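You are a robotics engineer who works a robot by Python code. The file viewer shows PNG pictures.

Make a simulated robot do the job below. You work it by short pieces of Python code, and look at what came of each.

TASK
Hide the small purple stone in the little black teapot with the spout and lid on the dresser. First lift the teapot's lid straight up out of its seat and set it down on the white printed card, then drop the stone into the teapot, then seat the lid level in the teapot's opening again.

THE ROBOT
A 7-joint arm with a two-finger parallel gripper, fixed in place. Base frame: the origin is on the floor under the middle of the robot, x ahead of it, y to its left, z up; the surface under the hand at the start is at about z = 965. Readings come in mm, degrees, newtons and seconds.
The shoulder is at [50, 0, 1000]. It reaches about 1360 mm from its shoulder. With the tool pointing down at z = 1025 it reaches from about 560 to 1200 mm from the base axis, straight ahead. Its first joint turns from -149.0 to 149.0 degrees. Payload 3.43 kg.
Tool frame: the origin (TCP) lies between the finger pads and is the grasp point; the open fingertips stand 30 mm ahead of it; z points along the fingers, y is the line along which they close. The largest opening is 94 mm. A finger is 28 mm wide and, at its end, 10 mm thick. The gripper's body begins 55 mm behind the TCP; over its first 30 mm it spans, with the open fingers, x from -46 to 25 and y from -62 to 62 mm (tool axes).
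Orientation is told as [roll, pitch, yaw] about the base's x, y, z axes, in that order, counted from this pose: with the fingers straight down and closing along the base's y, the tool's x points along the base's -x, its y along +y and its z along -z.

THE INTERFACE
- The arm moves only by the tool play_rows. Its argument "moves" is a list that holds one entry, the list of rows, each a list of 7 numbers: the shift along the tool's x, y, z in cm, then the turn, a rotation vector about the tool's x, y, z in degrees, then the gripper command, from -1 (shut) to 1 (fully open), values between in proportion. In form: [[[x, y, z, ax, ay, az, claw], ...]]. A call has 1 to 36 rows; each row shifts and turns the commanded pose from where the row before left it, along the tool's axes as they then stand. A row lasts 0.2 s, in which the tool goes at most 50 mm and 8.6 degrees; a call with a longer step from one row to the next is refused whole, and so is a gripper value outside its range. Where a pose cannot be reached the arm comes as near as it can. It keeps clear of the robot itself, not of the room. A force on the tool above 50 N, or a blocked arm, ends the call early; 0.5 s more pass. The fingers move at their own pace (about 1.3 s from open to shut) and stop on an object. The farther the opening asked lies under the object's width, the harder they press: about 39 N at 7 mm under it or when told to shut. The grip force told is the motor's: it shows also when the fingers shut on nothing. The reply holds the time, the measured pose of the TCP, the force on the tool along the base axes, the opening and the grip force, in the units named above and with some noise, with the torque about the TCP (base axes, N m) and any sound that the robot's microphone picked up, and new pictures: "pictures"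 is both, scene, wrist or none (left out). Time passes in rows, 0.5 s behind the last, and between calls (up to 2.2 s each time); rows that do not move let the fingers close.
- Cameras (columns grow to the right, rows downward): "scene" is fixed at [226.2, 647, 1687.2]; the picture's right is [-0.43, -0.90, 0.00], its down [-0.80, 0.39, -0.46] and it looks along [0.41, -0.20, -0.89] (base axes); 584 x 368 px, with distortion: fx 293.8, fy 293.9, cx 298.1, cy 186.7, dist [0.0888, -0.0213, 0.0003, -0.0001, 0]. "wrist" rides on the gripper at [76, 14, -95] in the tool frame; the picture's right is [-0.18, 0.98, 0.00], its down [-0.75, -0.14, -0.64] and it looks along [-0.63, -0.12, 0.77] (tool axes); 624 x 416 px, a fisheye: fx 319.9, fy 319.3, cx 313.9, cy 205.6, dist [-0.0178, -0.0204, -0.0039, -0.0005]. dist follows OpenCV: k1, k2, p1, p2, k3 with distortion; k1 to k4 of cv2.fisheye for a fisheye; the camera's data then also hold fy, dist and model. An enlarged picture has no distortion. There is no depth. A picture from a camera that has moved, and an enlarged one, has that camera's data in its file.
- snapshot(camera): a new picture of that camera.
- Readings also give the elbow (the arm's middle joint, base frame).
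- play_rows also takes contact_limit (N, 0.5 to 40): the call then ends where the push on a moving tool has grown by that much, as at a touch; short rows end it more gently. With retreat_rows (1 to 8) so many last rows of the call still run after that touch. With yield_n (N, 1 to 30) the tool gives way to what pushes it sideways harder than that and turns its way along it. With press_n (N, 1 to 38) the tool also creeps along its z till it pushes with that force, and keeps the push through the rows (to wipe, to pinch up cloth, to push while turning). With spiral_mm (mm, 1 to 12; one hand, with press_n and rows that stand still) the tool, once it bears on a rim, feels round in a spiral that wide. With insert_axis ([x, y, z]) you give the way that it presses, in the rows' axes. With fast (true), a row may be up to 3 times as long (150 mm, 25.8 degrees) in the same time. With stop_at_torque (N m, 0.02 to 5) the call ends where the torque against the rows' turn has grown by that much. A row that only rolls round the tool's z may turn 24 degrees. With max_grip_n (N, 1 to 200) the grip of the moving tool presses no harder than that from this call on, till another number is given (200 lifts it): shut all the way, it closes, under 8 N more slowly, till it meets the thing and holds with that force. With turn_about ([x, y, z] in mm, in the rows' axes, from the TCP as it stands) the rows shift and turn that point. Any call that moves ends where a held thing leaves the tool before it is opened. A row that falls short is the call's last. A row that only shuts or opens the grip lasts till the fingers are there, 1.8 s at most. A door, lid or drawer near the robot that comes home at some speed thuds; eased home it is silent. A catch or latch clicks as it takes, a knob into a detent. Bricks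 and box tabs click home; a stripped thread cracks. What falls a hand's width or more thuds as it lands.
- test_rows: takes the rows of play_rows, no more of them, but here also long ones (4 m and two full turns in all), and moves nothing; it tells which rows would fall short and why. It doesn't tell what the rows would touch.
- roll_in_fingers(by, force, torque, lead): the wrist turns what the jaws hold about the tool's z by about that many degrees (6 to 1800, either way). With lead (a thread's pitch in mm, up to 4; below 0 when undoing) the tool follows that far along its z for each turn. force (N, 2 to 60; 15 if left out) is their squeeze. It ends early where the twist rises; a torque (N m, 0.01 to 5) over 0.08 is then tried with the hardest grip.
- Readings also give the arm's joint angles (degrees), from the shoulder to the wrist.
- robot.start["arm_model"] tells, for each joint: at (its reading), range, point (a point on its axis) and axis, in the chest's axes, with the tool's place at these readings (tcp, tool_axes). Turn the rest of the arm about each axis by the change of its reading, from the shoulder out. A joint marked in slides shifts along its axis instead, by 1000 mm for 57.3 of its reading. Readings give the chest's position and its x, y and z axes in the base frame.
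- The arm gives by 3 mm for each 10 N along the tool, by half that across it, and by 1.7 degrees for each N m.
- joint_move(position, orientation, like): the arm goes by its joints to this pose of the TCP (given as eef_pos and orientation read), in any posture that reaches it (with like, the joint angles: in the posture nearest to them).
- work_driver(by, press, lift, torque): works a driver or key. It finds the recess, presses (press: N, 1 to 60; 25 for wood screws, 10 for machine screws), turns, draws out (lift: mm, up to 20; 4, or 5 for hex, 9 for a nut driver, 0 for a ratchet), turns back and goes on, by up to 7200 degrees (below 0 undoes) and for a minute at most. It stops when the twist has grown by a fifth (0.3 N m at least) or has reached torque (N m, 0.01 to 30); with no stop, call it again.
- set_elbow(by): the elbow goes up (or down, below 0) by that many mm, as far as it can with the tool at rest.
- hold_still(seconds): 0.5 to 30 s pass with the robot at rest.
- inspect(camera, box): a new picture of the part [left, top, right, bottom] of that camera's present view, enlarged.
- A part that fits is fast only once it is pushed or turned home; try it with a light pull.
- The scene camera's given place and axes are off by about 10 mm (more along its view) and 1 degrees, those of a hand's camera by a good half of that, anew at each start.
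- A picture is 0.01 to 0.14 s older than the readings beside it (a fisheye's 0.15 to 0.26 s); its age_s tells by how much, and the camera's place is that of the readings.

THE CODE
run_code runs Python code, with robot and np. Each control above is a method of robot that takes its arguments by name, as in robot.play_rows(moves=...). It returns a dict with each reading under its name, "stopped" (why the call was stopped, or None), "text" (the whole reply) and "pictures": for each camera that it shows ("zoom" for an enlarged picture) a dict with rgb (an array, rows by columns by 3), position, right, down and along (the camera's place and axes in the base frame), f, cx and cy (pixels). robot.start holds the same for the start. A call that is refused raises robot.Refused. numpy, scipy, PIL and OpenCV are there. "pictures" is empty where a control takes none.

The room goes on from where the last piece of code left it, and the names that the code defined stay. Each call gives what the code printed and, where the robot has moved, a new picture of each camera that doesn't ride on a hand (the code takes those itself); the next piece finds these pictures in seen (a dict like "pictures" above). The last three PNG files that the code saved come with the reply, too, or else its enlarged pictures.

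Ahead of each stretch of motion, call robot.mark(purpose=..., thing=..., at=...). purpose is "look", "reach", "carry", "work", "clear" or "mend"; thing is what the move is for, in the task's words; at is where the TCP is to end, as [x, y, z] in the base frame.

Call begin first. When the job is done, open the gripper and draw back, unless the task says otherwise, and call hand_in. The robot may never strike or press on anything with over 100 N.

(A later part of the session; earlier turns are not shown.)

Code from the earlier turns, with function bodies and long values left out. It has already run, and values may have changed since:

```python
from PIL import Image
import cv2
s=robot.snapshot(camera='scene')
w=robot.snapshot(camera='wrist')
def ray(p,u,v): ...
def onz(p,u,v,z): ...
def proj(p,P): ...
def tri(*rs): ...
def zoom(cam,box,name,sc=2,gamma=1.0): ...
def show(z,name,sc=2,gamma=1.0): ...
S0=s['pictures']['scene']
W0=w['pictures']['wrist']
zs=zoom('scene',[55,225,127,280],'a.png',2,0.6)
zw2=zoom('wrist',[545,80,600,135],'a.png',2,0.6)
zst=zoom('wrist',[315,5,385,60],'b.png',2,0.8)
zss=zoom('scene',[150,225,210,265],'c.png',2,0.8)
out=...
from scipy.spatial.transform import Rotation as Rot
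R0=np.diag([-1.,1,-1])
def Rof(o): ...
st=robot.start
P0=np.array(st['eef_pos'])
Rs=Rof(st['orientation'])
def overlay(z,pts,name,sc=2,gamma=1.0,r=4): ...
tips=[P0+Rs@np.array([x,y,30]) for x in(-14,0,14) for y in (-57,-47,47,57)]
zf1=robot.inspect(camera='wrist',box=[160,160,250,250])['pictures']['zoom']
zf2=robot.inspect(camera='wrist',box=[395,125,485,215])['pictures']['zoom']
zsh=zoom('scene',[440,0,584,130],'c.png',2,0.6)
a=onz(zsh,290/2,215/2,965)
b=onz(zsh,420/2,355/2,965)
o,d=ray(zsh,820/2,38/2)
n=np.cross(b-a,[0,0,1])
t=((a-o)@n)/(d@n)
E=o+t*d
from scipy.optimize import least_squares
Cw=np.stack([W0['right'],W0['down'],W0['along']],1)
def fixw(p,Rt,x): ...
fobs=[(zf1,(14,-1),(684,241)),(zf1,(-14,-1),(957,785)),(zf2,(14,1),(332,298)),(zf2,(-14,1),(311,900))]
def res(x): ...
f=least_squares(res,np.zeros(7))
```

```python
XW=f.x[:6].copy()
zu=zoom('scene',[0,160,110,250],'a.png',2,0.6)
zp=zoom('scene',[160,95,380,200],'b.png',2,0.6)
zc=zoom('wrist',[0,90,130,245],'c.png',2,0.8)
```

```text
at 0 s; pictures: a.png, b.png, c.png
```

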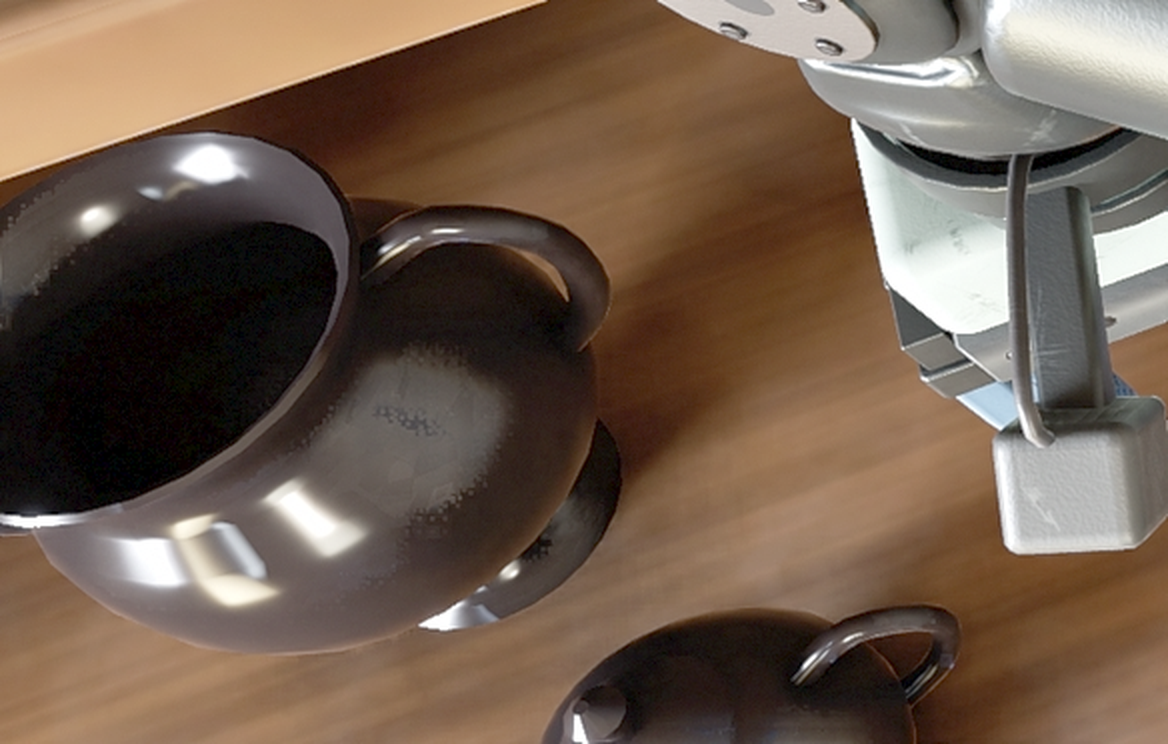

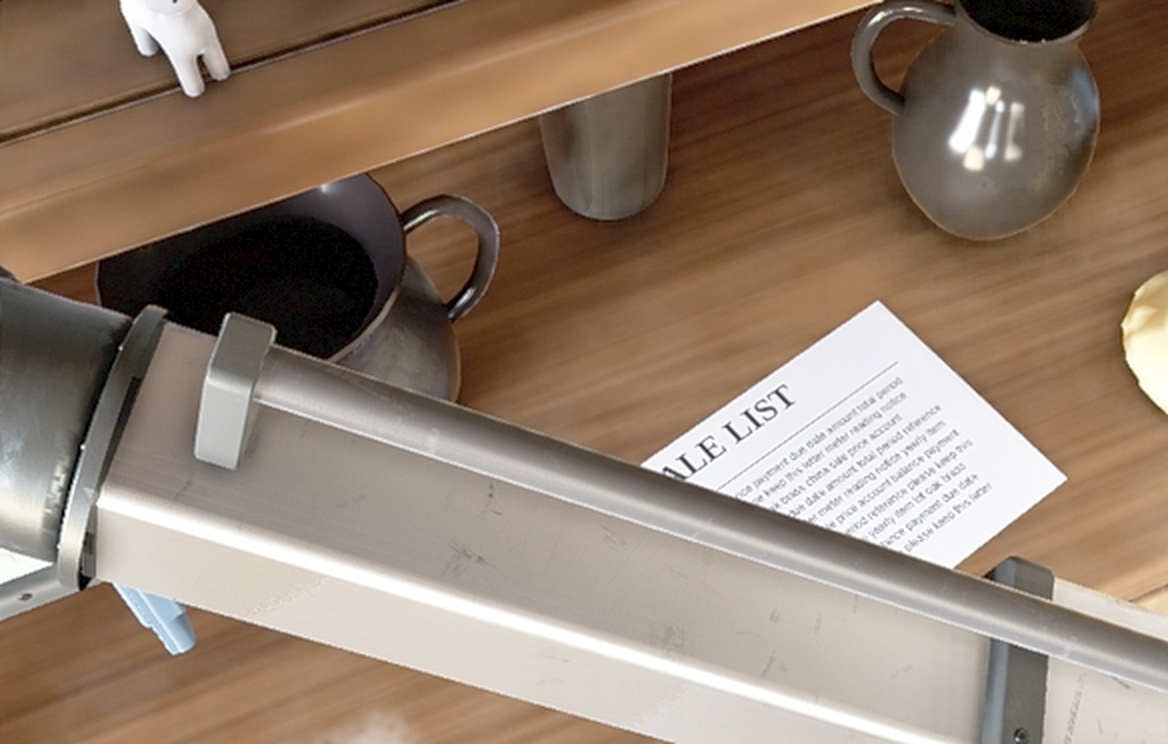

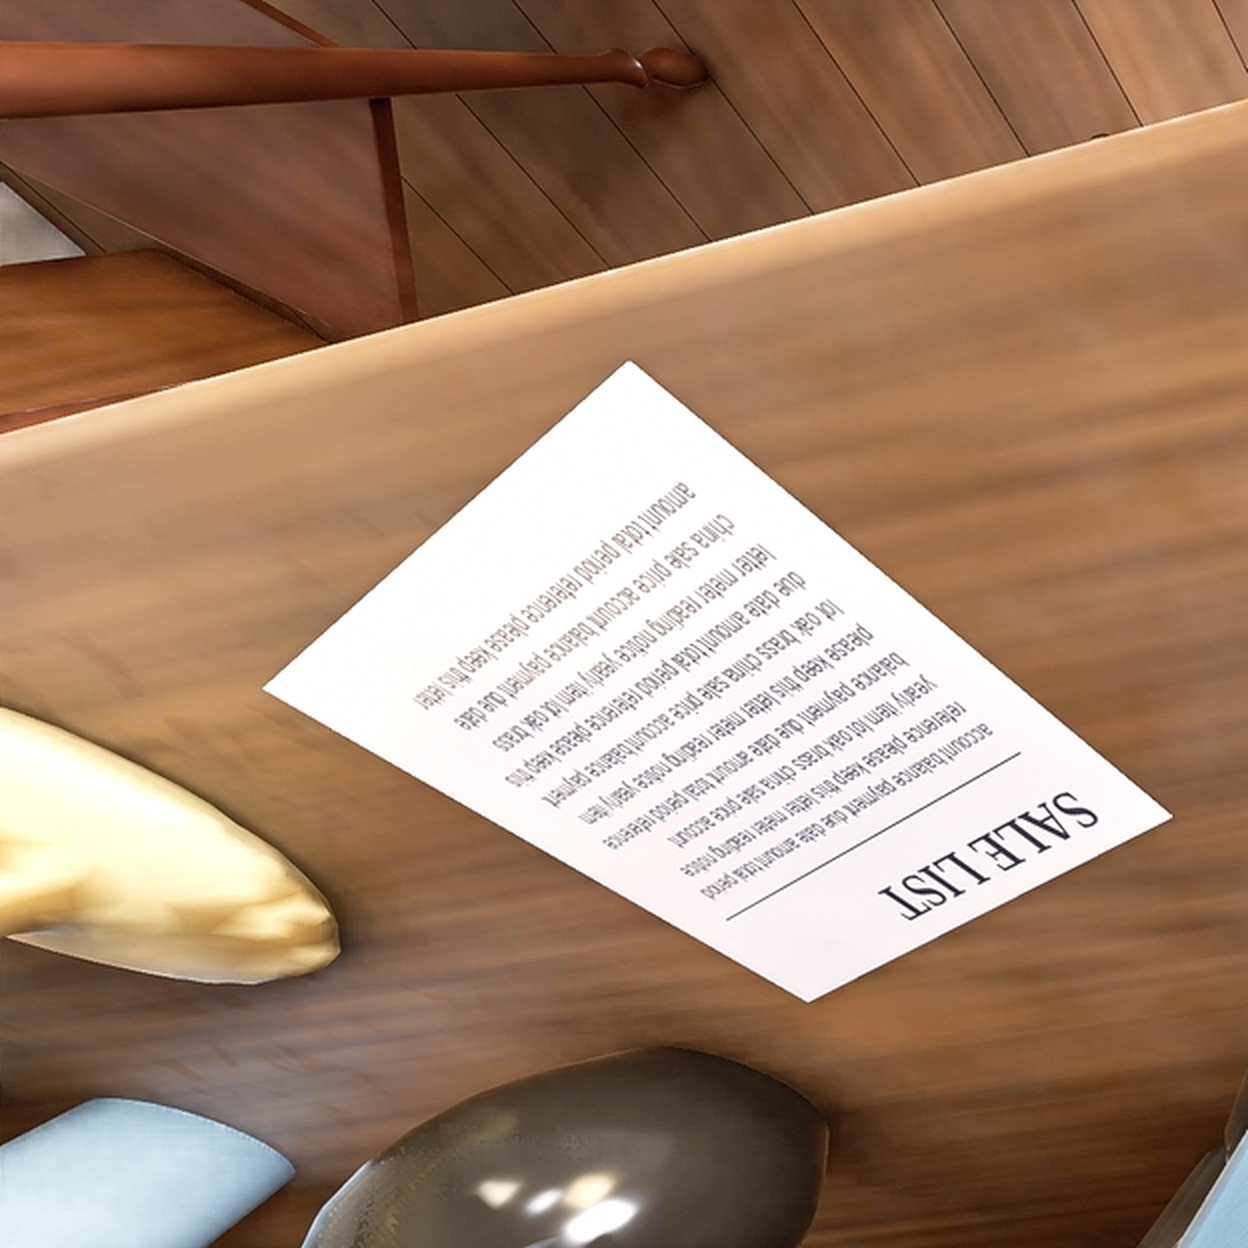

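```python
I3=np.eye(3)
def px(u,v,sc=2): return (np.array([u,v])+.5)/sc-.5
# obs: name -> list of (pic, Rt or None for scene, uv)
OBS={
'c1':[(zp,None,px(878,300)),(zc,Rs,px(809,1002))],
'c2':[(zp,None,px(1068,479)),(zc,Rs,px(262,688))],
'ln':[(zp,None,px(898,362)),(zc,Rs,px(726,919))],
'knob':[(zs,None,px(343,282)),(zw2,Rs,px(778,820))],
'st1':[(zss,None,px(655,406)),(zst,Rs,px(345,485))],
'st2':[(zss,None,px(668,417)),(zst,Rs,px(335,465))],
'st3':[(zss,None,px(595,264)),(zst,Rs,px(460,1010))],
}
FING=[(z,P0,Rs,47,tx,sg,px(*uv)) for z,(tx,sg),uv in fobs]
ONPLANE=['c1','c2','ln']
def fx_(p,Rt,xw,xs): return fixw(p,I3,xs) if Rt is None else fixw(p,Rt,xw)
def perp(p,uv,P):
    o,d=ray(p,*uv); return np.cross(P-o,d)
def BA(zprior=(965.5,2.5),verbose=True):
    global XW,XS,PT,ZT
    names=list(OBS)
    init=[tri(*[ray(p,*uv) for p,_,uv in OBS[n]])[0] for n in names]
    def res(x):
        xw,xs,g,zt=x[:6],x[6:12],x[12],x[13]; P=x[14:].reshape(-1,3); r=[]
        for n,Q in zip(names,P):
            for p,Rt,uv in OBS[n]:
                dist=np.linalg.norm(Q-p['position'])
                r+=list(perp(fx_(p,Rt,xw,xs),uv,Q)/(0.4 if Rt is None else np.hypot(0.35,dist*0.0012)))
            if n in ONPLANE: r.append((Q[2]-zt)/0.3)
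        for z,Pp,Rt,h,tx,sg,uv in FING:
            r+=list(perp(fixw(z,Rt,xw),uv,Pp+Rt@np.array([tx,sg*(h+g),30]))/0.5)
        return np.r_[r,xw[:3]/4,xw[3:]/0.4,xs[:3]/8,xs[3:]/0.7,(g-.7)/0.8,(zt-zprior[0])/zprior[1]]
    f=least_squares(res,np.r_[XW,np.zeros(6),1,965,np.ravel(init)])
    XW,XS,ZT=f.x[:6],f.x[6:12],f.x[13]; PT=dict(zip(names,f.x[14:].reshape(-1,3)))
    sd=np.sqrt(np.diag(np.linalg.inv(f.jac.T@f.jac)))
    print('XW',np.round(XW,2).tolist(),'sd',np.round(sd[:6],2).tolist());print('XS',np.round(XS,2).tolist(),'g',f.x[12],'zt',ZT,'cost',f.cost)
    for i,n in enumerate(names): print(n,PT[n],sd[14+3*i:17+3*i],[round(float(np.linalg.norm(perp(fx_(p,Rt,XW,XS),uv,PT[n]))),2) for p,Rt,uv in OBS[n]])
BA()
FS=lambda p:fixw(p,I3,XS)
def circ(P):
    P=np.array(P);A=np.c_[2*P[:,:2],np.ones(len(P))];s=np.linalg.lstsq(A,(P[:,:2]**2).sum(1),rcond=None)[0]
    r=np.sqrt(s[2]+s[0]**2+s[1]**2);return s[:2],round(r,1),round(float(np.std(np.linalg.norm(P[:,:2]-s[:2],axis=1))),2)
print('urn foot',circ([onz(FS(zu),*px(*a),968) for a in [(600,420),(621,470),(605,530),(560,580),(500,617),(430,630)]]))
print('urn foot w',circ([onz(fixw(W0,Rs,XW),*px(*a),968) for a in [(1150,318),(1130,301),(1100,312),(1078,340),(1069,372),(1080,398)]]))
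for z in (1100,1120,1140,1160): print(z,circ([onz(FS(zu),*px(*a),z) for a in [(0,205),(100,150),(200,130),(300,155),(355,230),(345,330),(280,420),(170,495),(40,530)]]))
print('pot2 foot w',circ([onz(fixw(W0,Rs,XW),*px(*a),968) for a in [(440,391),(470,396),(500,416),(518,440),(524,468)]]))
for z in (1100,1120,1140,1160): print(z,circ([onz(FS(zp),*px(*a),z) for a in [(97,270),(100,300),(370,178),(402,220),(400,280),(340,355)]]))
print(w['eef_pos'],w['orientation'],s['eef_pos']) if 'eef_pos' in w else print(w.keys())
```

```text
XW [5.3, 1.12, 7.14, -0.04, 0.14, 0.23] sd [1.11, 0.88, 1.48, 0.28, 0.3, 0.26]
XS [1.05, -3.38, -0.94, -0.69, 0.36, 0.88] g 1.2823880203606448 zt 965.4338175842352 cost 5.395958634647699
c1 [684.4 329.5 965.4] [2.9 5.  2.3] [0.09, 0.32]
c2 [538.7 291.1 965.4] [2.5 5.3 2.3] [0.18, 0.62]
ln [642.3 338.8 965.5] [2.6 4.8 2.3] [0.06, 0.21]
knob [ 579.9  981.9 1063.4] [2.3 2.9 3.6] [0.0, 0.01]
st1 [518.1 800.5 977. ] [1.5 0.8 4.2] [0.02, 0.03]
st2 [517.8 800.4 972.4] [1.5 0.8 4.3] [0.02, 0.03]
st3 [540.3 802.9 976.5] [1.7 0.8 4.6] [0.08, 0.11]
urn foot (array([ 709.9, 1051.8]), np.float64(38.0), 0.39)
urn foot w (array([ 707. , 1051.5]), np.float64(37.2), 0.67)
1100 (array([ 711.2, 1054.5]), np.float64(55.8), 0.44)
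1120 (array([ 694.7, 1040.5]), np.float64(53.9), 0.42)
1140 (array([ 678.2, 1026.5]), np.float64(52.0), 0.41)
1160 (array([ 661.7, 1012.5]), np.float64(50.1), 0.39)
pot2 foot w (array([707.4, 642. ]), np.float64(45.9), 0.61)
1100 (array([738.5, 641.7]), np.float64(70.2), 0.43)
1120 (array([721.1, 641.7]), np.float64(67.8), 0.42)
1140 (array([703.6, 641.8]), np.float64(65.4), 0.4)
1160 (array([686.2, 641.9]), np.float64(63.0), 0.39)
dict_keys(['stopped', 'text', 'taken', 'pictures'])
at 0 s; pictures: none, as the robot has not moved
```

```python
def ringfit(views,c=None,z0=1050):
    def res(x):
        cc=x[2:4] if c is None else c[:2]
        return [np.linalg.norm(onz(p,*px(*a),x[1])[:2]-cc)-x[0] for p,pts in views for a in pts]
    k=PT['knob']
    f=least_squares(res,[15,z0]+([k[0],k[1]] if c is None else []));return f.x,np.std(f.fun)
w2=fixw(zw2,Rs,XW)
ringW=[(583,860),(612,889),(590,820),(620,776),(680,728),(740,699),(800,689),(829,714)]
ringS=[(317,300),(330,335),(357,341),(390,325),(411,295),(410,262),(385,247)]
lidW=[(745,428),(680,408),(545,430),(410,493),(285,592),(195,700),(147,800),(150,895),(795,495),(785,595)]
lidS=[(306,360),(312,410),(345,450),(400,468),(470,457),(535,415),(580,355),(594,295),(580,240),(540,205),(480,198)]
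print('ring',ringfit([(w2,ringW)],PT['knob']))
print('lid w',ringfit([(w2,lidW)],PT['knob']),'s',ringfit([(FS(zs),lidS)],PT['knob']),'both',ringfit([(w2,lidW),(FS(zs),lidS)]))
def ringpts(c,r,z,n=48): return [[c[0]+r*np.cos(t),c[1]+r*np.sin(t),z] for t in np.linspace(0,2*np.pi,n,endpoint=False)]
k=PT['knob']
r1=ringfit([(w2,ringW)],k)[0];r2=ringfit([(w2,lidW)],k)[0]
print('neck',ringfit([(w2,[(525,790),(528,765),(550,730),(590,705),(620,698)])],k))
overlay(w2,ringpts(k,*r1)+ringpts(k,*r2)+[[k[0],k[1],z] for z in np.arange(1035,1066,5)],'a.png',2,0.45,2)
```

```text
ring (array([   7.5, 1057.7]), np.float64(0.09721776056529358))
lid w (array([  22.2, 1036.1]), np.float64(0.09621713826322796)) s (array([  22.1, 1036.2]), np.float64(0.20601274392650054)) both (array([  22.1, 1035.8,  580. ,  982.2]), np.float64(0.145798079086375))
neck (array([   3.9, 1047.6]), np.float64(0.1971505218247421))
at 0 s; pictures: a.png
```

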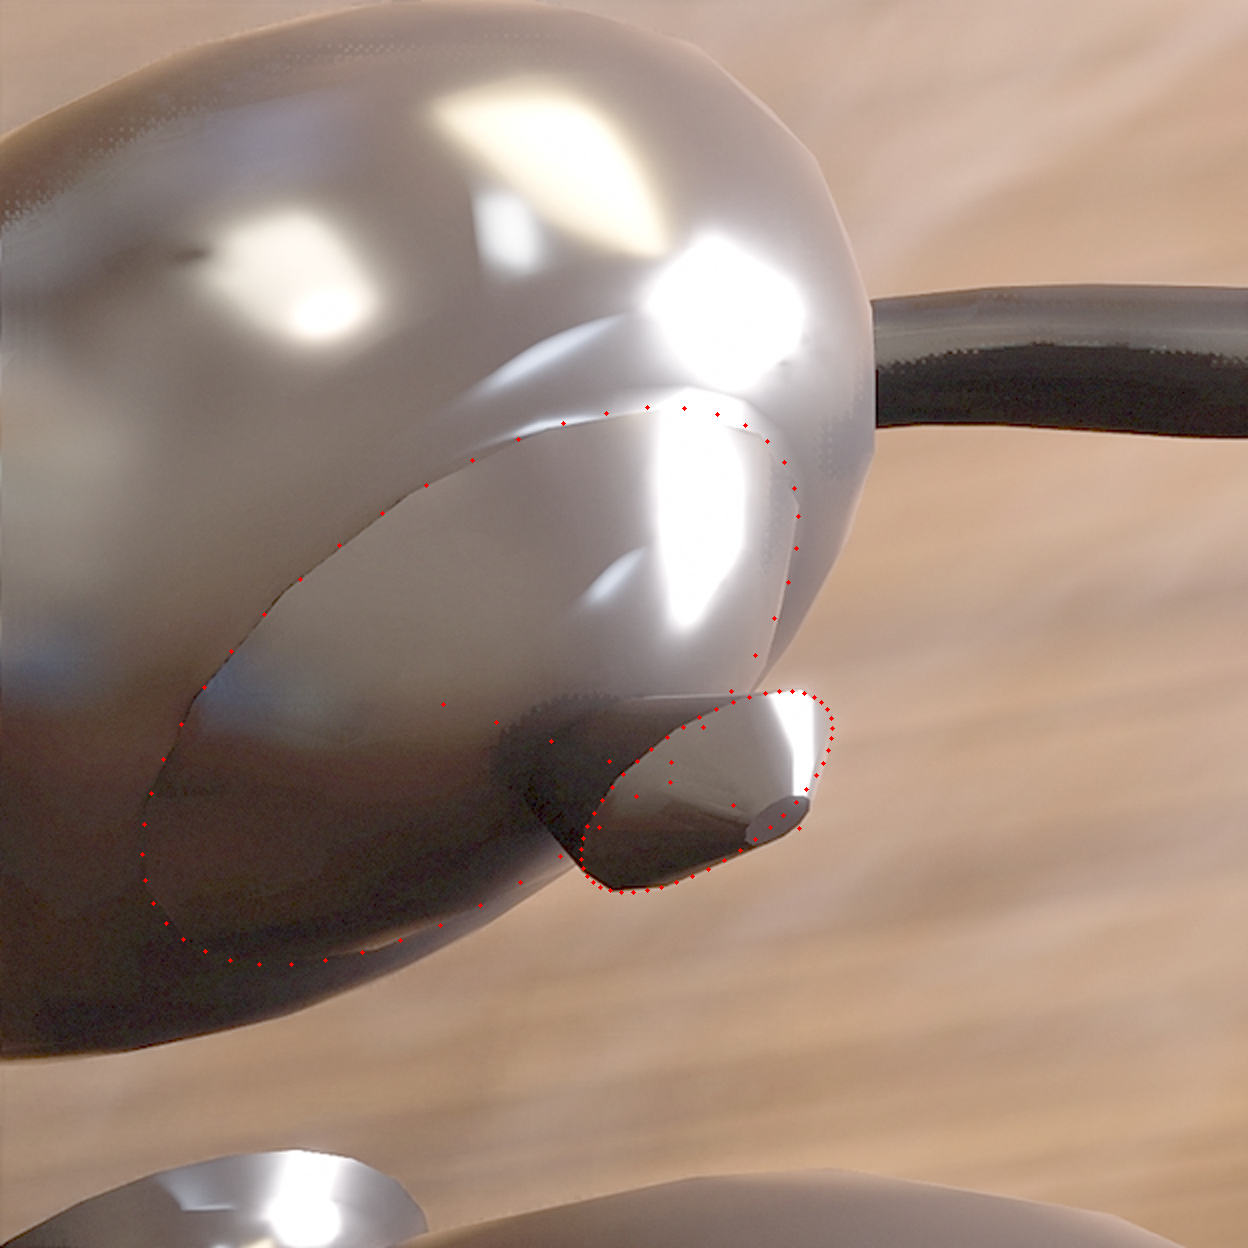

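```python
LAST=robot.start
def gcmd(mm): return float(np.clip(mm/47-1,-1,1))
def pose(r=None):
    r=r or LAST; return np.array(r['eef_pos'],float),Rof(r['orientation'])
def rounded(wp,rad):
    wp=[np.array(p,float) for p in wp]; out=[wp[0]]
    for i in range(1,len(wp)-1):
        a,b,c=wp[i-1],wp[i],wp[i+1]; la,lc=np.linalg.norm(a-b),np.linalg.norm(c-b)
        rr=rad[i-1] if hasattr(rad,'__len__') else rad
        p=b+(a-b)/la*min(rr,la*(0.5 if i>1 else 1)); q=b+(c-b)/lc*min(rr,lc*(0.5 if i<len(wp)-2 else 1))
        out+=[(1-t)**2*p+2*t*(1-t)*b+t*t*q for t in np.linspace(0,1,15)]
    out.append(wp[-1]); return np.array(out)
def plan(wp,yaw=0,g=None,n=None,v=35,rad=30,turn=(0,1),start=None):
    P,R=start or pose()
    path=rounded([P]+list(wp),rad); L=np.r_[0,np.cumsum(np.linalg.norm(np.diff(path,axis=0),axis=1))]
    if n is None: n=max(3,int(np.ceil(L[-1]/v))+3)
    k=np.arange(n)+.5; ramp=min(3.5,n/2); sp=np.minimum(1,np.minimum(k,n-k)/ramp); S=np.cumsum(sp)/sp.sum()
    Rg=Rof([0,0,yaw]); rv=Rot.from_matrix(R.T@Rg).as_rotvec()
    rows=[];pp,Rp=P,R;pts=[]
    for i,s_ in enumerate(S):
        q=np.array([np.interp(s_*L[-1],L,path[:,j]) for j in range(3)])
        u=np.clip((s_-turn[0])/(turn[1]-turn[0]),0,1); Rn=R@Rot.from_rotvec(rv*u).as_matrix()
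        rows.append([*map(float,Rp.T@(q-pp)/10),*map(float,np.degrees(Rot.from_matrix(Rp.T@Rn).as_rotvec())),float(g(s_) if callable(g) else g)])
        pp,Rp=q,Rn;pts.append(q)
    return rows,np.array(pts)
def play(rows,**kw):
    global LAST
    r=robot.play_rows(moves=[rows],**kw); LAST=r; print(r['text']); return r
tgt=[580,982,1108]
rows,pts=plan([[579,965,1130],tgt],g=gcmd(38),v=32,rad=40)
print(pts)
t=robot.test_rows(moves=[rows]);print(t['text'])
for q in ([580,982,1079],[565,425,1015],[535,810,998]):
    print(robot.test_rows(moves=[plan([q],g=0)[0]])['text'])
```

```text
[[ 569.2  779.8 1137.1]
 [ 570.   793.8 1136.6]
 [ 571.2  817.  1135.7]
 [ 572.9  849.4 1134.4]
 [ 574.6  881.9 1133.2]
 [ 576.3  914.4 1131.9]
 [ 578.   946.7 1128.8]
 [ 579.2  968.2 1120.3]
 [ 579.8  979.  1111.5]
 [ 580.   982.  1108. ]]
every row is in reach
every row is in reach
every row is in reach
every row is in reach
at 0 s; pictures: scene
```

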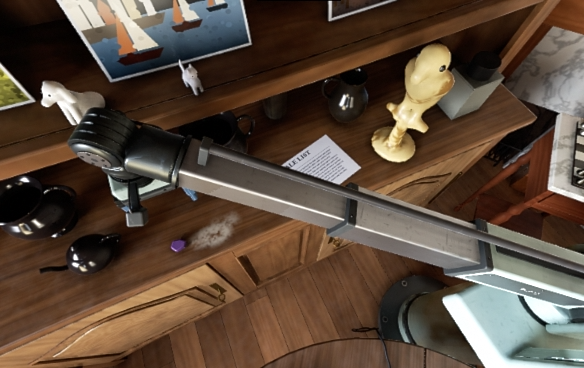

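```python
robot.mark(purpose='reach',thing="teapot's lid",at=[580,982,1080])
r1_=play(rows,pictures='wrist')
W1=robot.snapshot(camera='wrist')['pictures']['wrist'];P1,R1=pose()
show(W1,'a.png',2,0.7)
def zoomat(cam,P,half,name,Rt=None,gamma=0.6,sc=2):
    p=robot.snapshot(camera=cam)['pictures'][cam]
    q=proj(FS(p) if cam=='scene' else fixw(p,pose()[1],XW),P)[0]
    H,W=p['rgb'].shape[:2]
    hy=half if cam=='wrist' else half*H/W
    box=[max(0,int(q[0]-half)),max(0,int(q[1]-hy)),min(W,int(q[0]+half)),min(H,int(q[1]+hy))]
    return zoom(cam,box,name,sc,gamma)
z1=zoomat('wrist',PT['knob'],62,'b.png')
print(R1.T@(z1['position']-P1))
```

```text
t: 2.4
eef_pos: [581.5, 982.7, 1108.6]
orientation: [0.0, 0.0, 0.0]
contact_force: [-0.1, 0.3, -0.3]
moment: [-0.03, -0.04, 0.0]
finger_gap: 38.3
grip_force: 0.1
joint angles: [-61.6, 105.4, 18.9, 18.9, 0.0, -105.4, 61.6]
elbow: [533.6, 900.1, 1280.6]
joints allow a turn about the tool's z of: [110.0, -230.0]
chest position: [-0.0, 0.0, 1000.7]
chest axes: [[1.0, 0.0, 0.0], [0.0, 1.0, 0.0], [0.0, 0.0, 1.0]]
[ 77.   13.  -93.7]
at 2 s; pictures: scene, a.png, b.png
```

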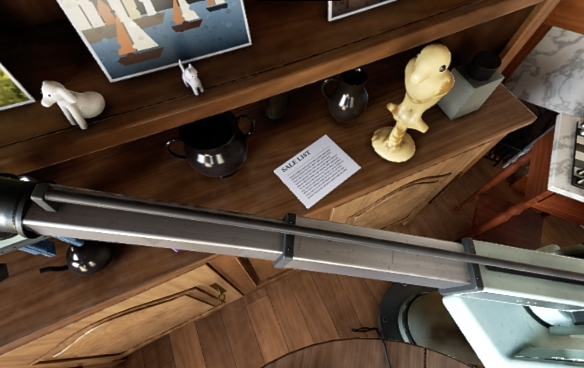

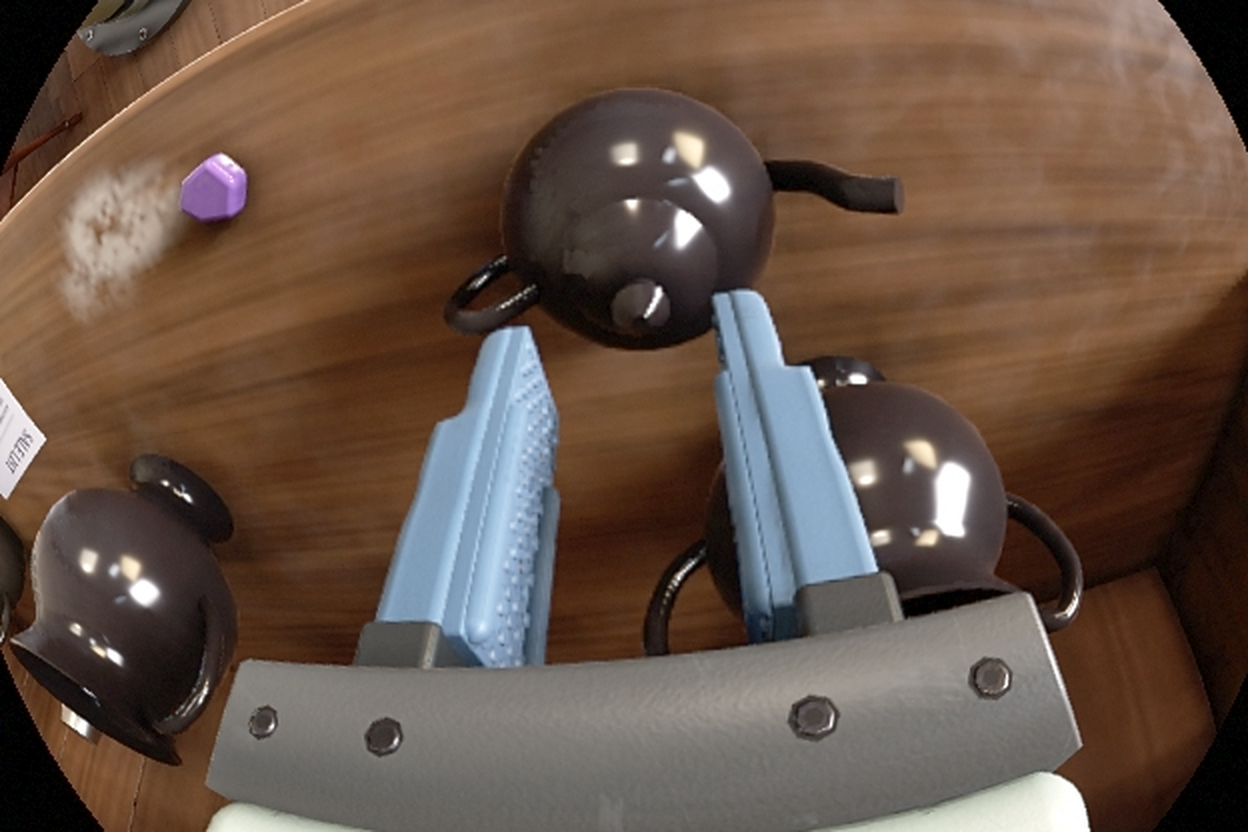

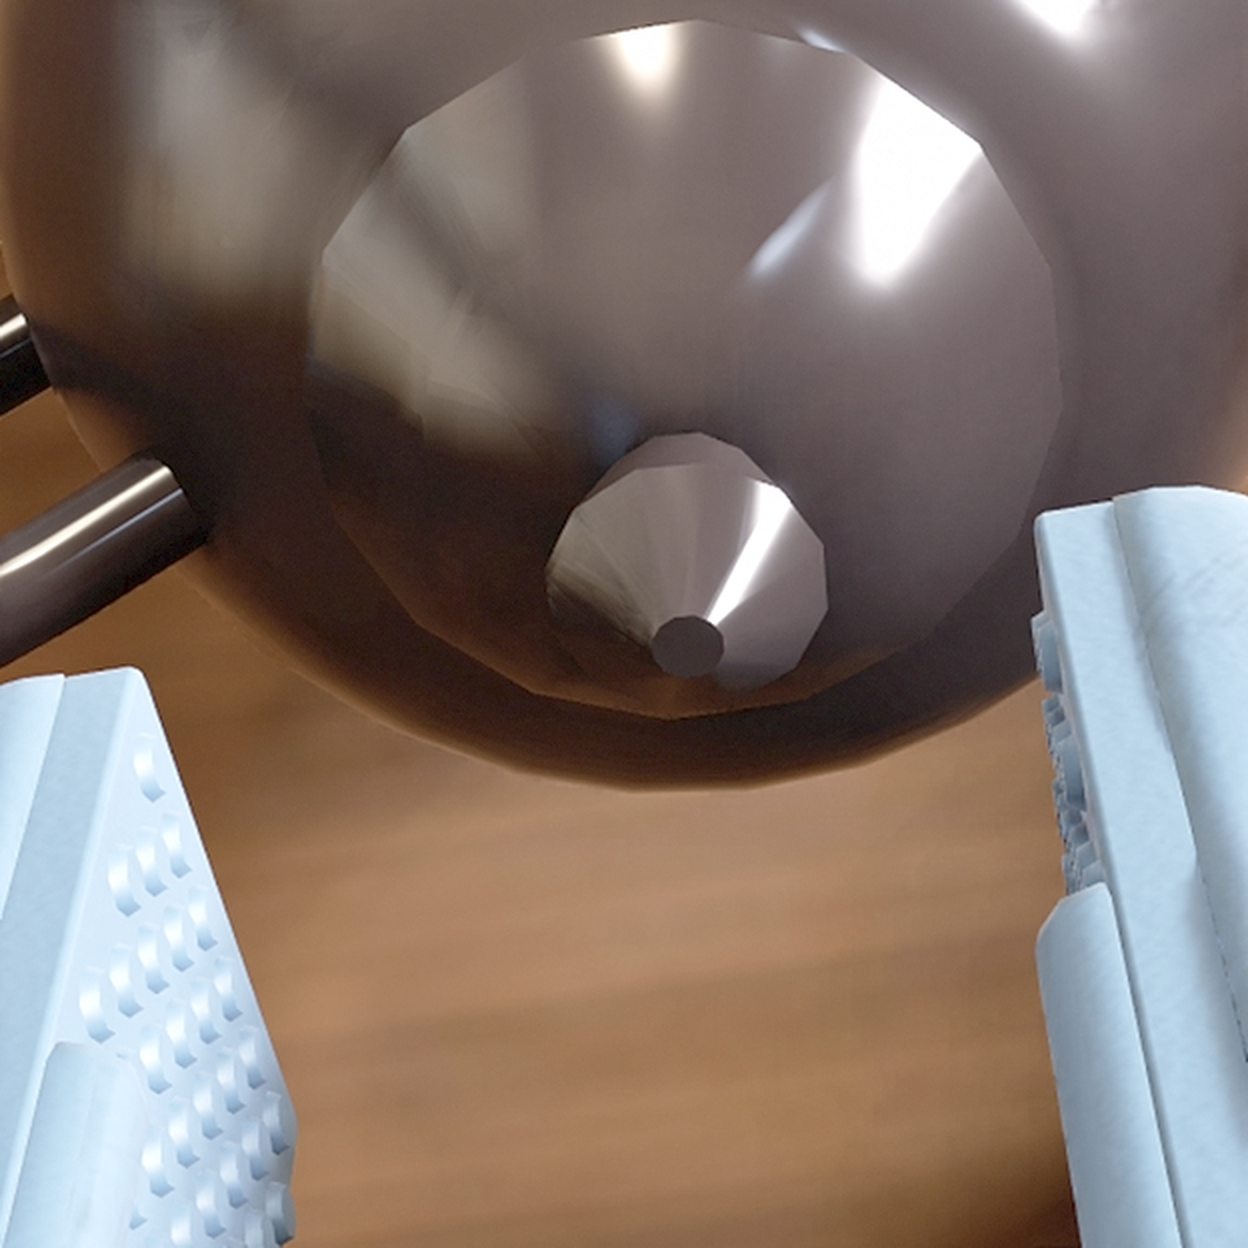

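```python
print(r1_['pictures']['wrist']['position'],W1['position'],z1['position'])
zst1=zoomat('wrist',[533,810,975],25,'a.png',gamma=0.9)
zc1=zoom('scene',[265,128,370,213],'b.png',2,1)
zcw1=zoom('wrist',[0,190,40,250],'c.png',2,1)
```

```text
[ 504.5  995.7 1202.3] [ 504.5  995.7 1202.3] [ 504.5  995.7 1202.3]
at 2 s; pictures: a.png, b.png, c.png
```

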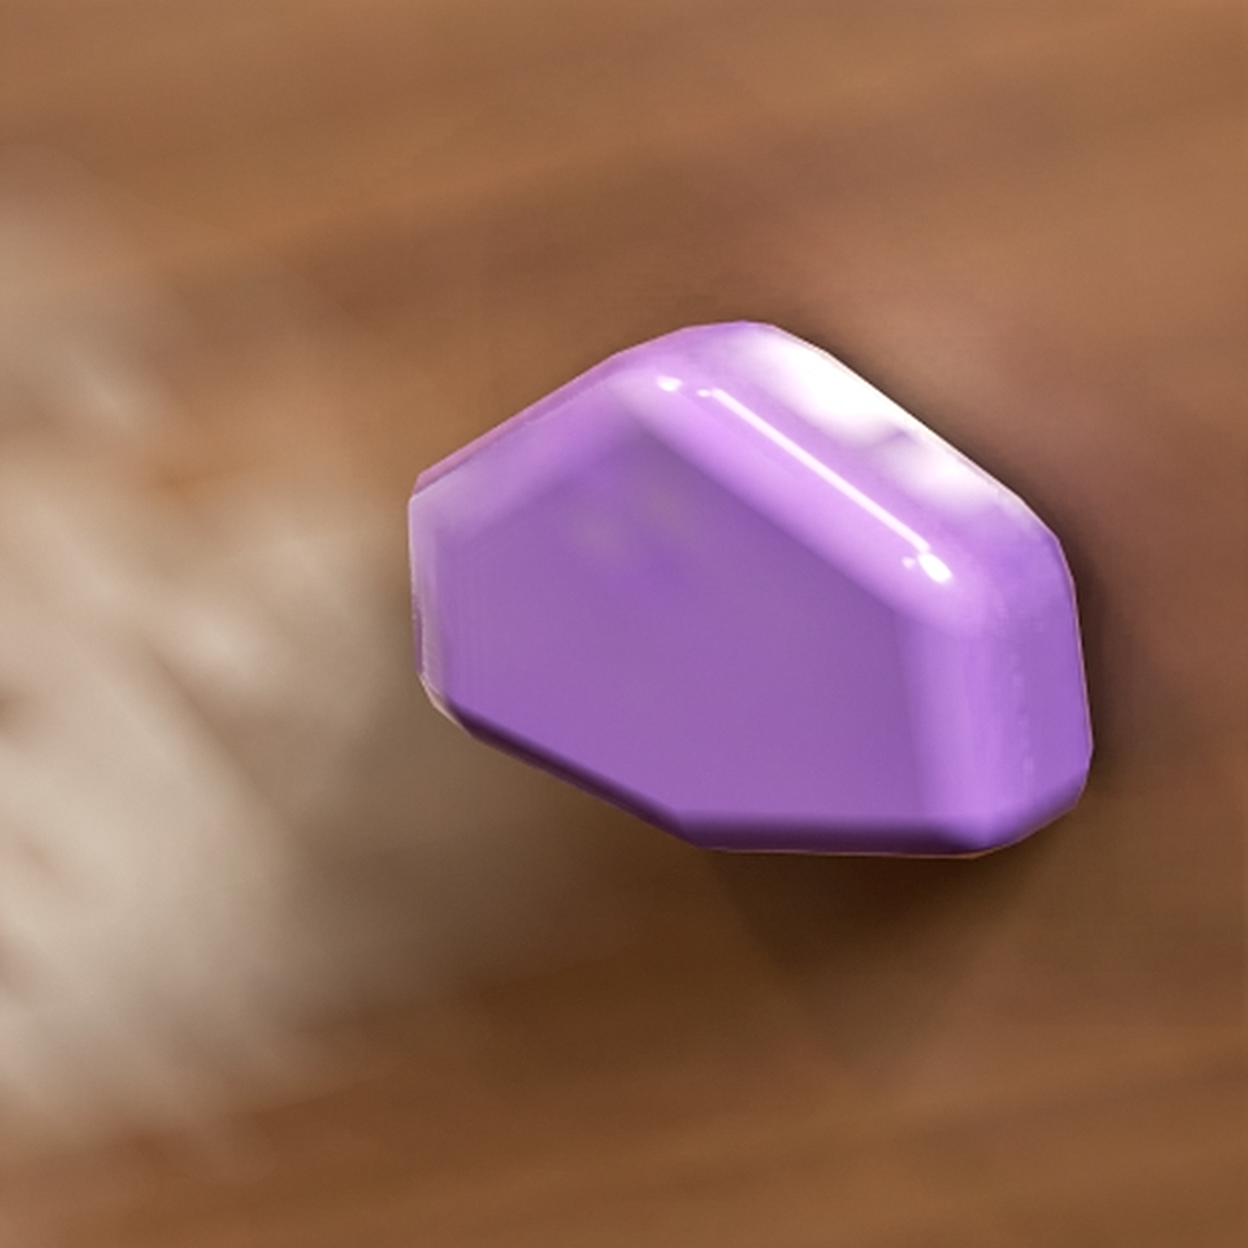

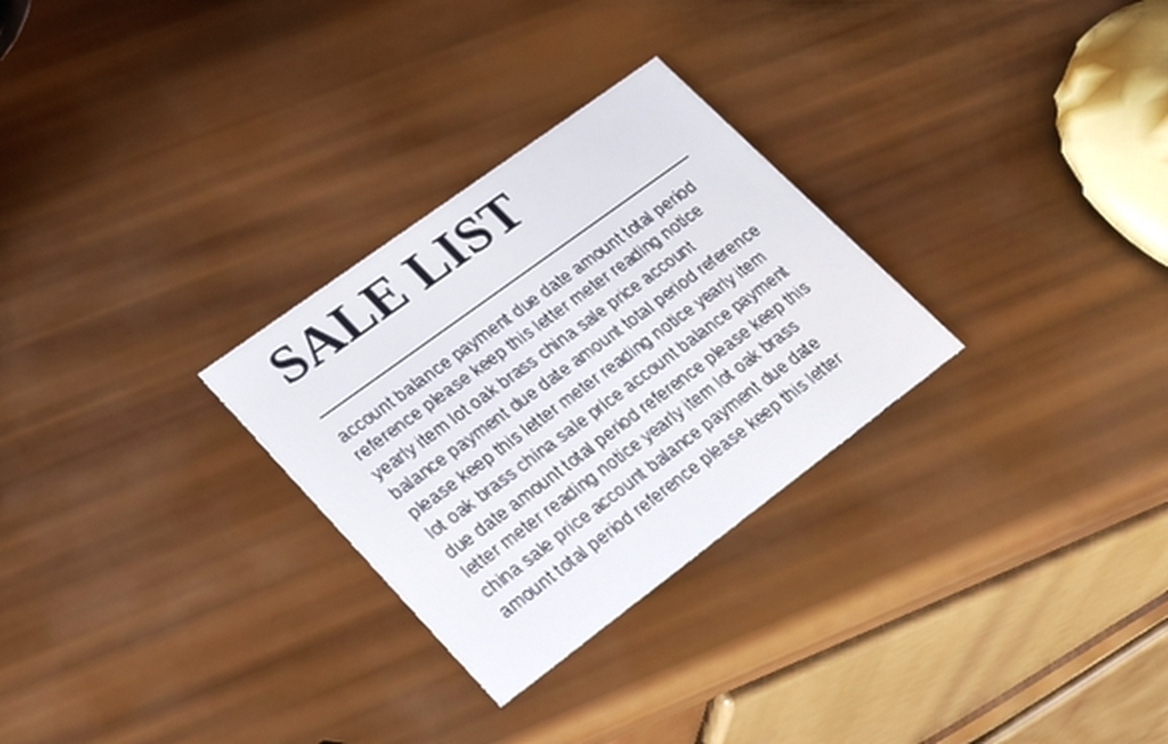

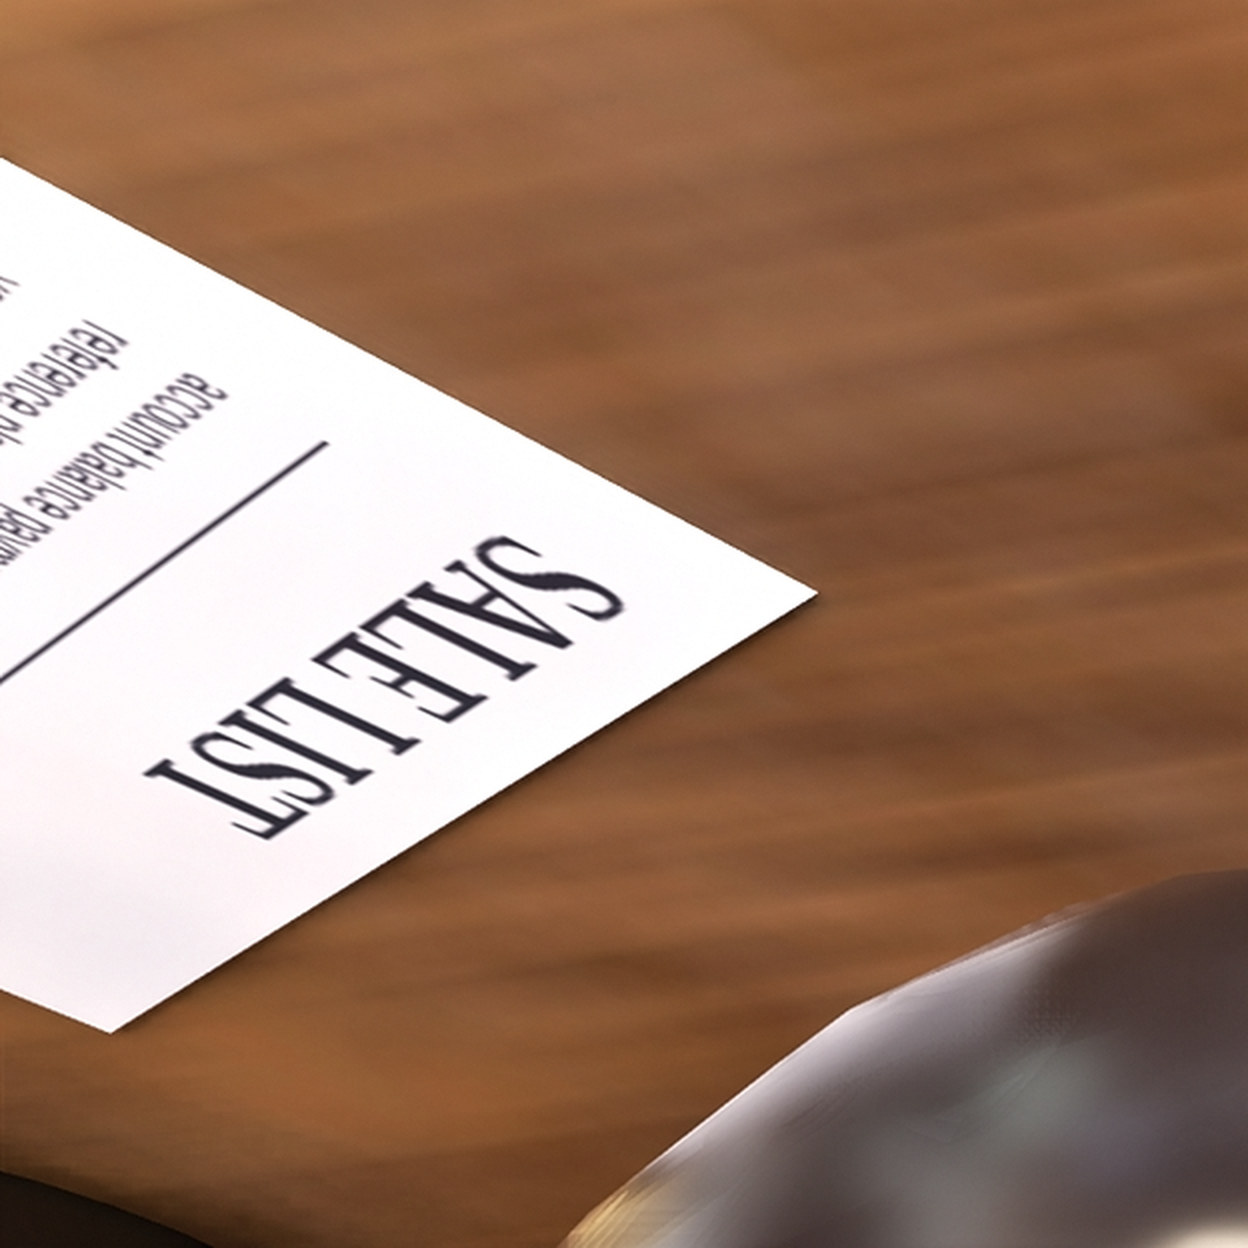

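```python
MOUNT=np.array([76.5,13.6,-94.5])
def tcp_of(p,R): return np.array(p['position'])-R@MOUNT
P0c=tcp_of(W0,Rs);P1c=tcp_of(z1,R1)
FING=[(z,P0c,Rs,47,tx,sg,px(*uv)) for z,(tx,sg),uv in fobs]
FING+=[(z1,P1c,R1,19.1,14,-1,px(143,665)),(z1,P1c,R1,19.1,14,1,px(1032,513))]
OBS['knob'].append((z1,R1,px(688,646)))
OBS['st1'].append((zst1,R1,px(411,497)))
OBS['st2'].append((zst1,R1,px(419,474)))
OBS['c1']+=[(zcw1,R1,px(111,1033)),(zc1,None,px(657,56))]
OBS['c2']+=[(zc1,None,px(966,346))]
OBS['ln']+=[(zc1,None,px(689,156))]
OBS['c3']=[(zcw1,R1,px(818,593)),(zc1,None,px(198,375)),(zc,Rs,px(1173,817))]
OBS['c4']=[(zc1,None,px(501,708)),(zc,Rs,px(630,360))]
OBS['ln2']=[(zcw1,R1,px(328,442)),(zc1,None,px(320,418)),(zc,Rs,px(1021,753))]
ONPLANE=['c1','c2','c3','c4','ln','ln2']
BA();print(P1c)
k=PT['knob']
lid1=[(700,19),(850,55),(978,142),(1052,265),(1061,405),(818,692),(670,718),(535,692),(415,620),(322,262),(405,130)]
print(ringfit([(fixw(z1,R1,XW),lid1),(fixw(zw2,Rs,XW),lidW),(FS(zs),lidS)]),ringfit([(fixw(z1,R1,XW),lid1)],k))
print(ringfit([(fixw(z1,R1,XW),[(546,572),(574,510),(638,468),(710,463),(783,488),(824,545),(828,610),(797,665),(735,690)])],k))
```

```text
XW [5.02, 2.41, 7.99, 0.35, 0.14, 0.56] sd [0.88, 0.45, 1.17, 0.14, 0.24, 0.1]
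XS [-2.26, -0.59, 2.8, -0.93, 0.31, 0.58] g 0.984332577790366 zt 965.575464577754 cost 12.801338598956743
c1 [683.3 324.5 965.6] [1.8 1.9 1.7] [0.37, 0.21, 0.65, 0.18]
c2 [536.6 286.6 965.6] [1.5 2.  1.7] [0.18, 0.6, 0.04]
ln [641.1 334.1 965.6] [1.7 1.8 1.7] [0.1, 0.38, 0.0]
knob [ 582.8  984.2 1058.8] [0.9 0.5 1.4] [0.41, 0.16, 0.35]
st1 [518.9 800.1 974.6] [1.  0.5 1.3] [0.17, 0.27, 0.55]
st2 [518.  799.6 972.1] [1.  0.5 1.3] [0.44, 0.22, 0.69]
st3 [540.8 802.2 974.9] [1.3 0.6 2.9] [0.1, 0.14]
c3 [631.1 519.7 965.5] [1.4 1.1 1.6] [0.89, 0.11, 0.06]
c4 [485.1 481.6 965.6] [1.3 1.1 1.6] [0.15, 0.32]
ln2 [600.  490.2 965.6] [1.4 1.1 1.6] [0.45, 0.12, 0.34]
[ 581.   982.1 1107.8]
(array([  22.4, 1031. ,  582.8,  984.3]), np.float64(0.25242144718139237)) (array([  22.5, 1030.5]), np.float64(0.08819308383900964))
(array([   7.6, 1052. ]), np.float64(0.20365414023258985))
at 2 s; pictures: none, as the robot has not moved
```

```python
def cpose():
    p=robot.snapshot(camera='wrist')['pictures']['wrist']; R=pose()[1]; return tcp_of(p,R),R
K0=PT['knob'].copy()
G=np.array([K0[0],K0[1],1074.5])
robot.mark(purpose='reach',thing="teapot's lid",at=G.tolist())
rows,pts=plan([G],g=gcmd(28),n=5,start=cpose())
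r2_=play(rows)
P2,R2=cpose();print(P2)
z2=zoomat('wrist',K0-[0,0,12],62,'a.png')
overlay(fixw(z2,R2,XW),[K0]+ringpts(K0,22.5,1030.7)+[P2+R2@np.array([x,y,30]) for x in(-14,14) for y in (-15,15)]+[P2+R2@np.array([0,0,z]) for z in (16,22,30)],'a.png',2,0.6,2)
```

```text
t: 3.8
eef_pos: [582.2, 984.3, 1075.0]
orientation: [0.0, 0.0, 0.0]
contact_force: [-0.1, 0.4, 0.7]
moment: [0.0, 0.03, -0.01]
finger_gap: 28.4
grip_force: 0.0
joint angles: [-61.6, 103.8, 18.7, 18.7, 0.0, -103.8, 61.6]
elbow: [535.9, 897.5, 1249.1]
joints allow a turn about the tool's z of: [110.0, -230.0]
chest position: [-0.0, 0.0, 1000.7]
chest axes: [[1.0, 0.0, 0.0], [0.0, 1.0, 0.0], [0.0, 0.0, 1.0]]
[ 582.8  984.3 1075.7]
at 4 s; pictures: scene, a.png
```

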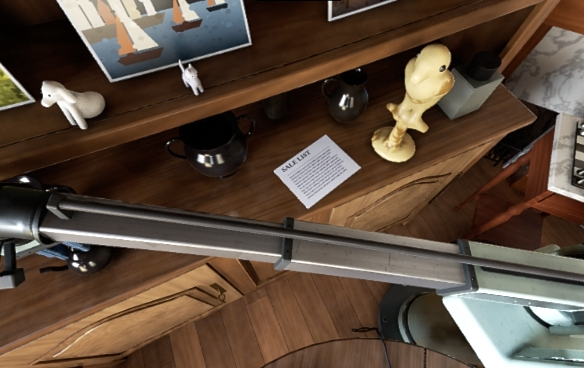

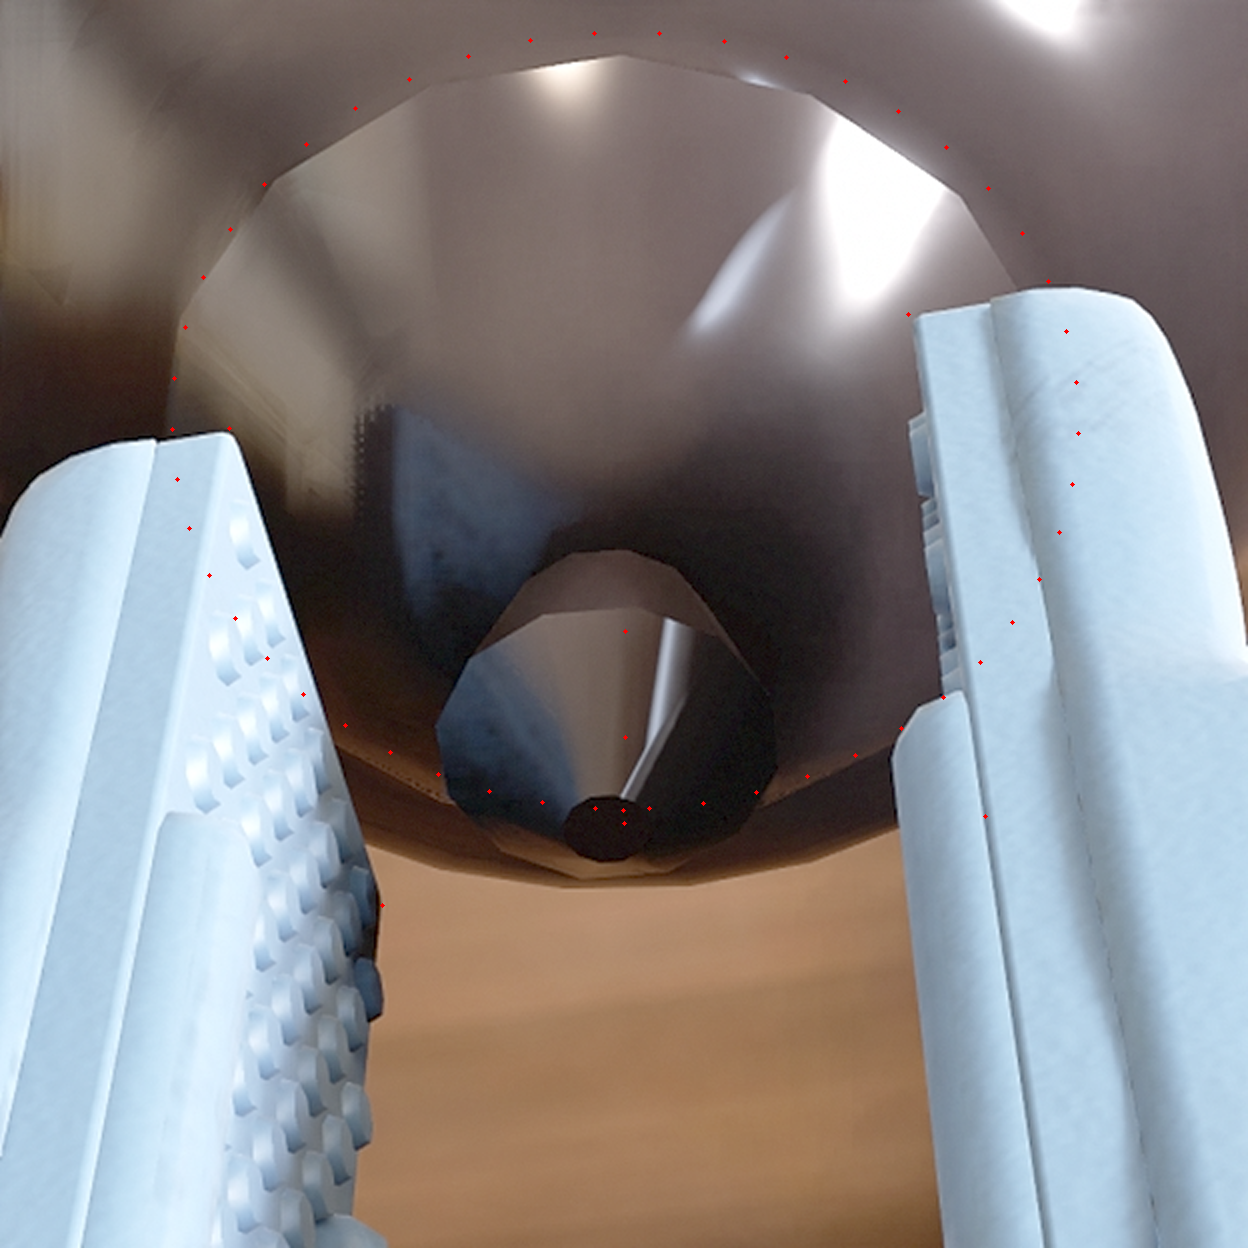

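```python
OBS['knob'].append((z2,R2,px(608,829)))
FING+=[(z2,P2,R2,14.2,14,-1,px(234,430)),(z2,P2,R2,14.2,14,1,px(913,316)),(z2,P2,R2,14.2,-14,-1,px(382,900))]
r3_=play([[0,-0.06,0.05,0,0,0,-1],[0,0,0,0,0,0,-1],[0,0,0,0,0,0,-1]],max_grip_n=15)
P3,R3=cpose();print(P3)
z3=zoomat('wrist',K0-[0,0,12],62,'a.png')
```

```text
t: 5.5
eef_pos: [581.5, 983.5, 1074.5]
orientation: [0.0, 0.0, 0.0]
contact_force: [0.4, 0.4, 0.5]
mean force: [-0.25, -0.11, 0.16]
moment: [-0.01, 0.02, 0.0]
finger_gap: 13.9
grip_force: 14.0
joint angles: [-61.6, 103.8, 18.6, 18.6, 0.0, -103.7, 61.6]
elbow: [533.5, 897.0, 1249.2]
joints allow a turn about the tool's z of: [110.0, -230.0]
chest position: [-0.0, 0.0, 1000.7]
chest axes: [[1.0, 0.0, 0.0], [0.0, 1.0, 0.0], [0.0, 0.0, 1.0]]
[ 581.9  983.3 1073.6]
at 6 s; pictures: scene, a.png
```

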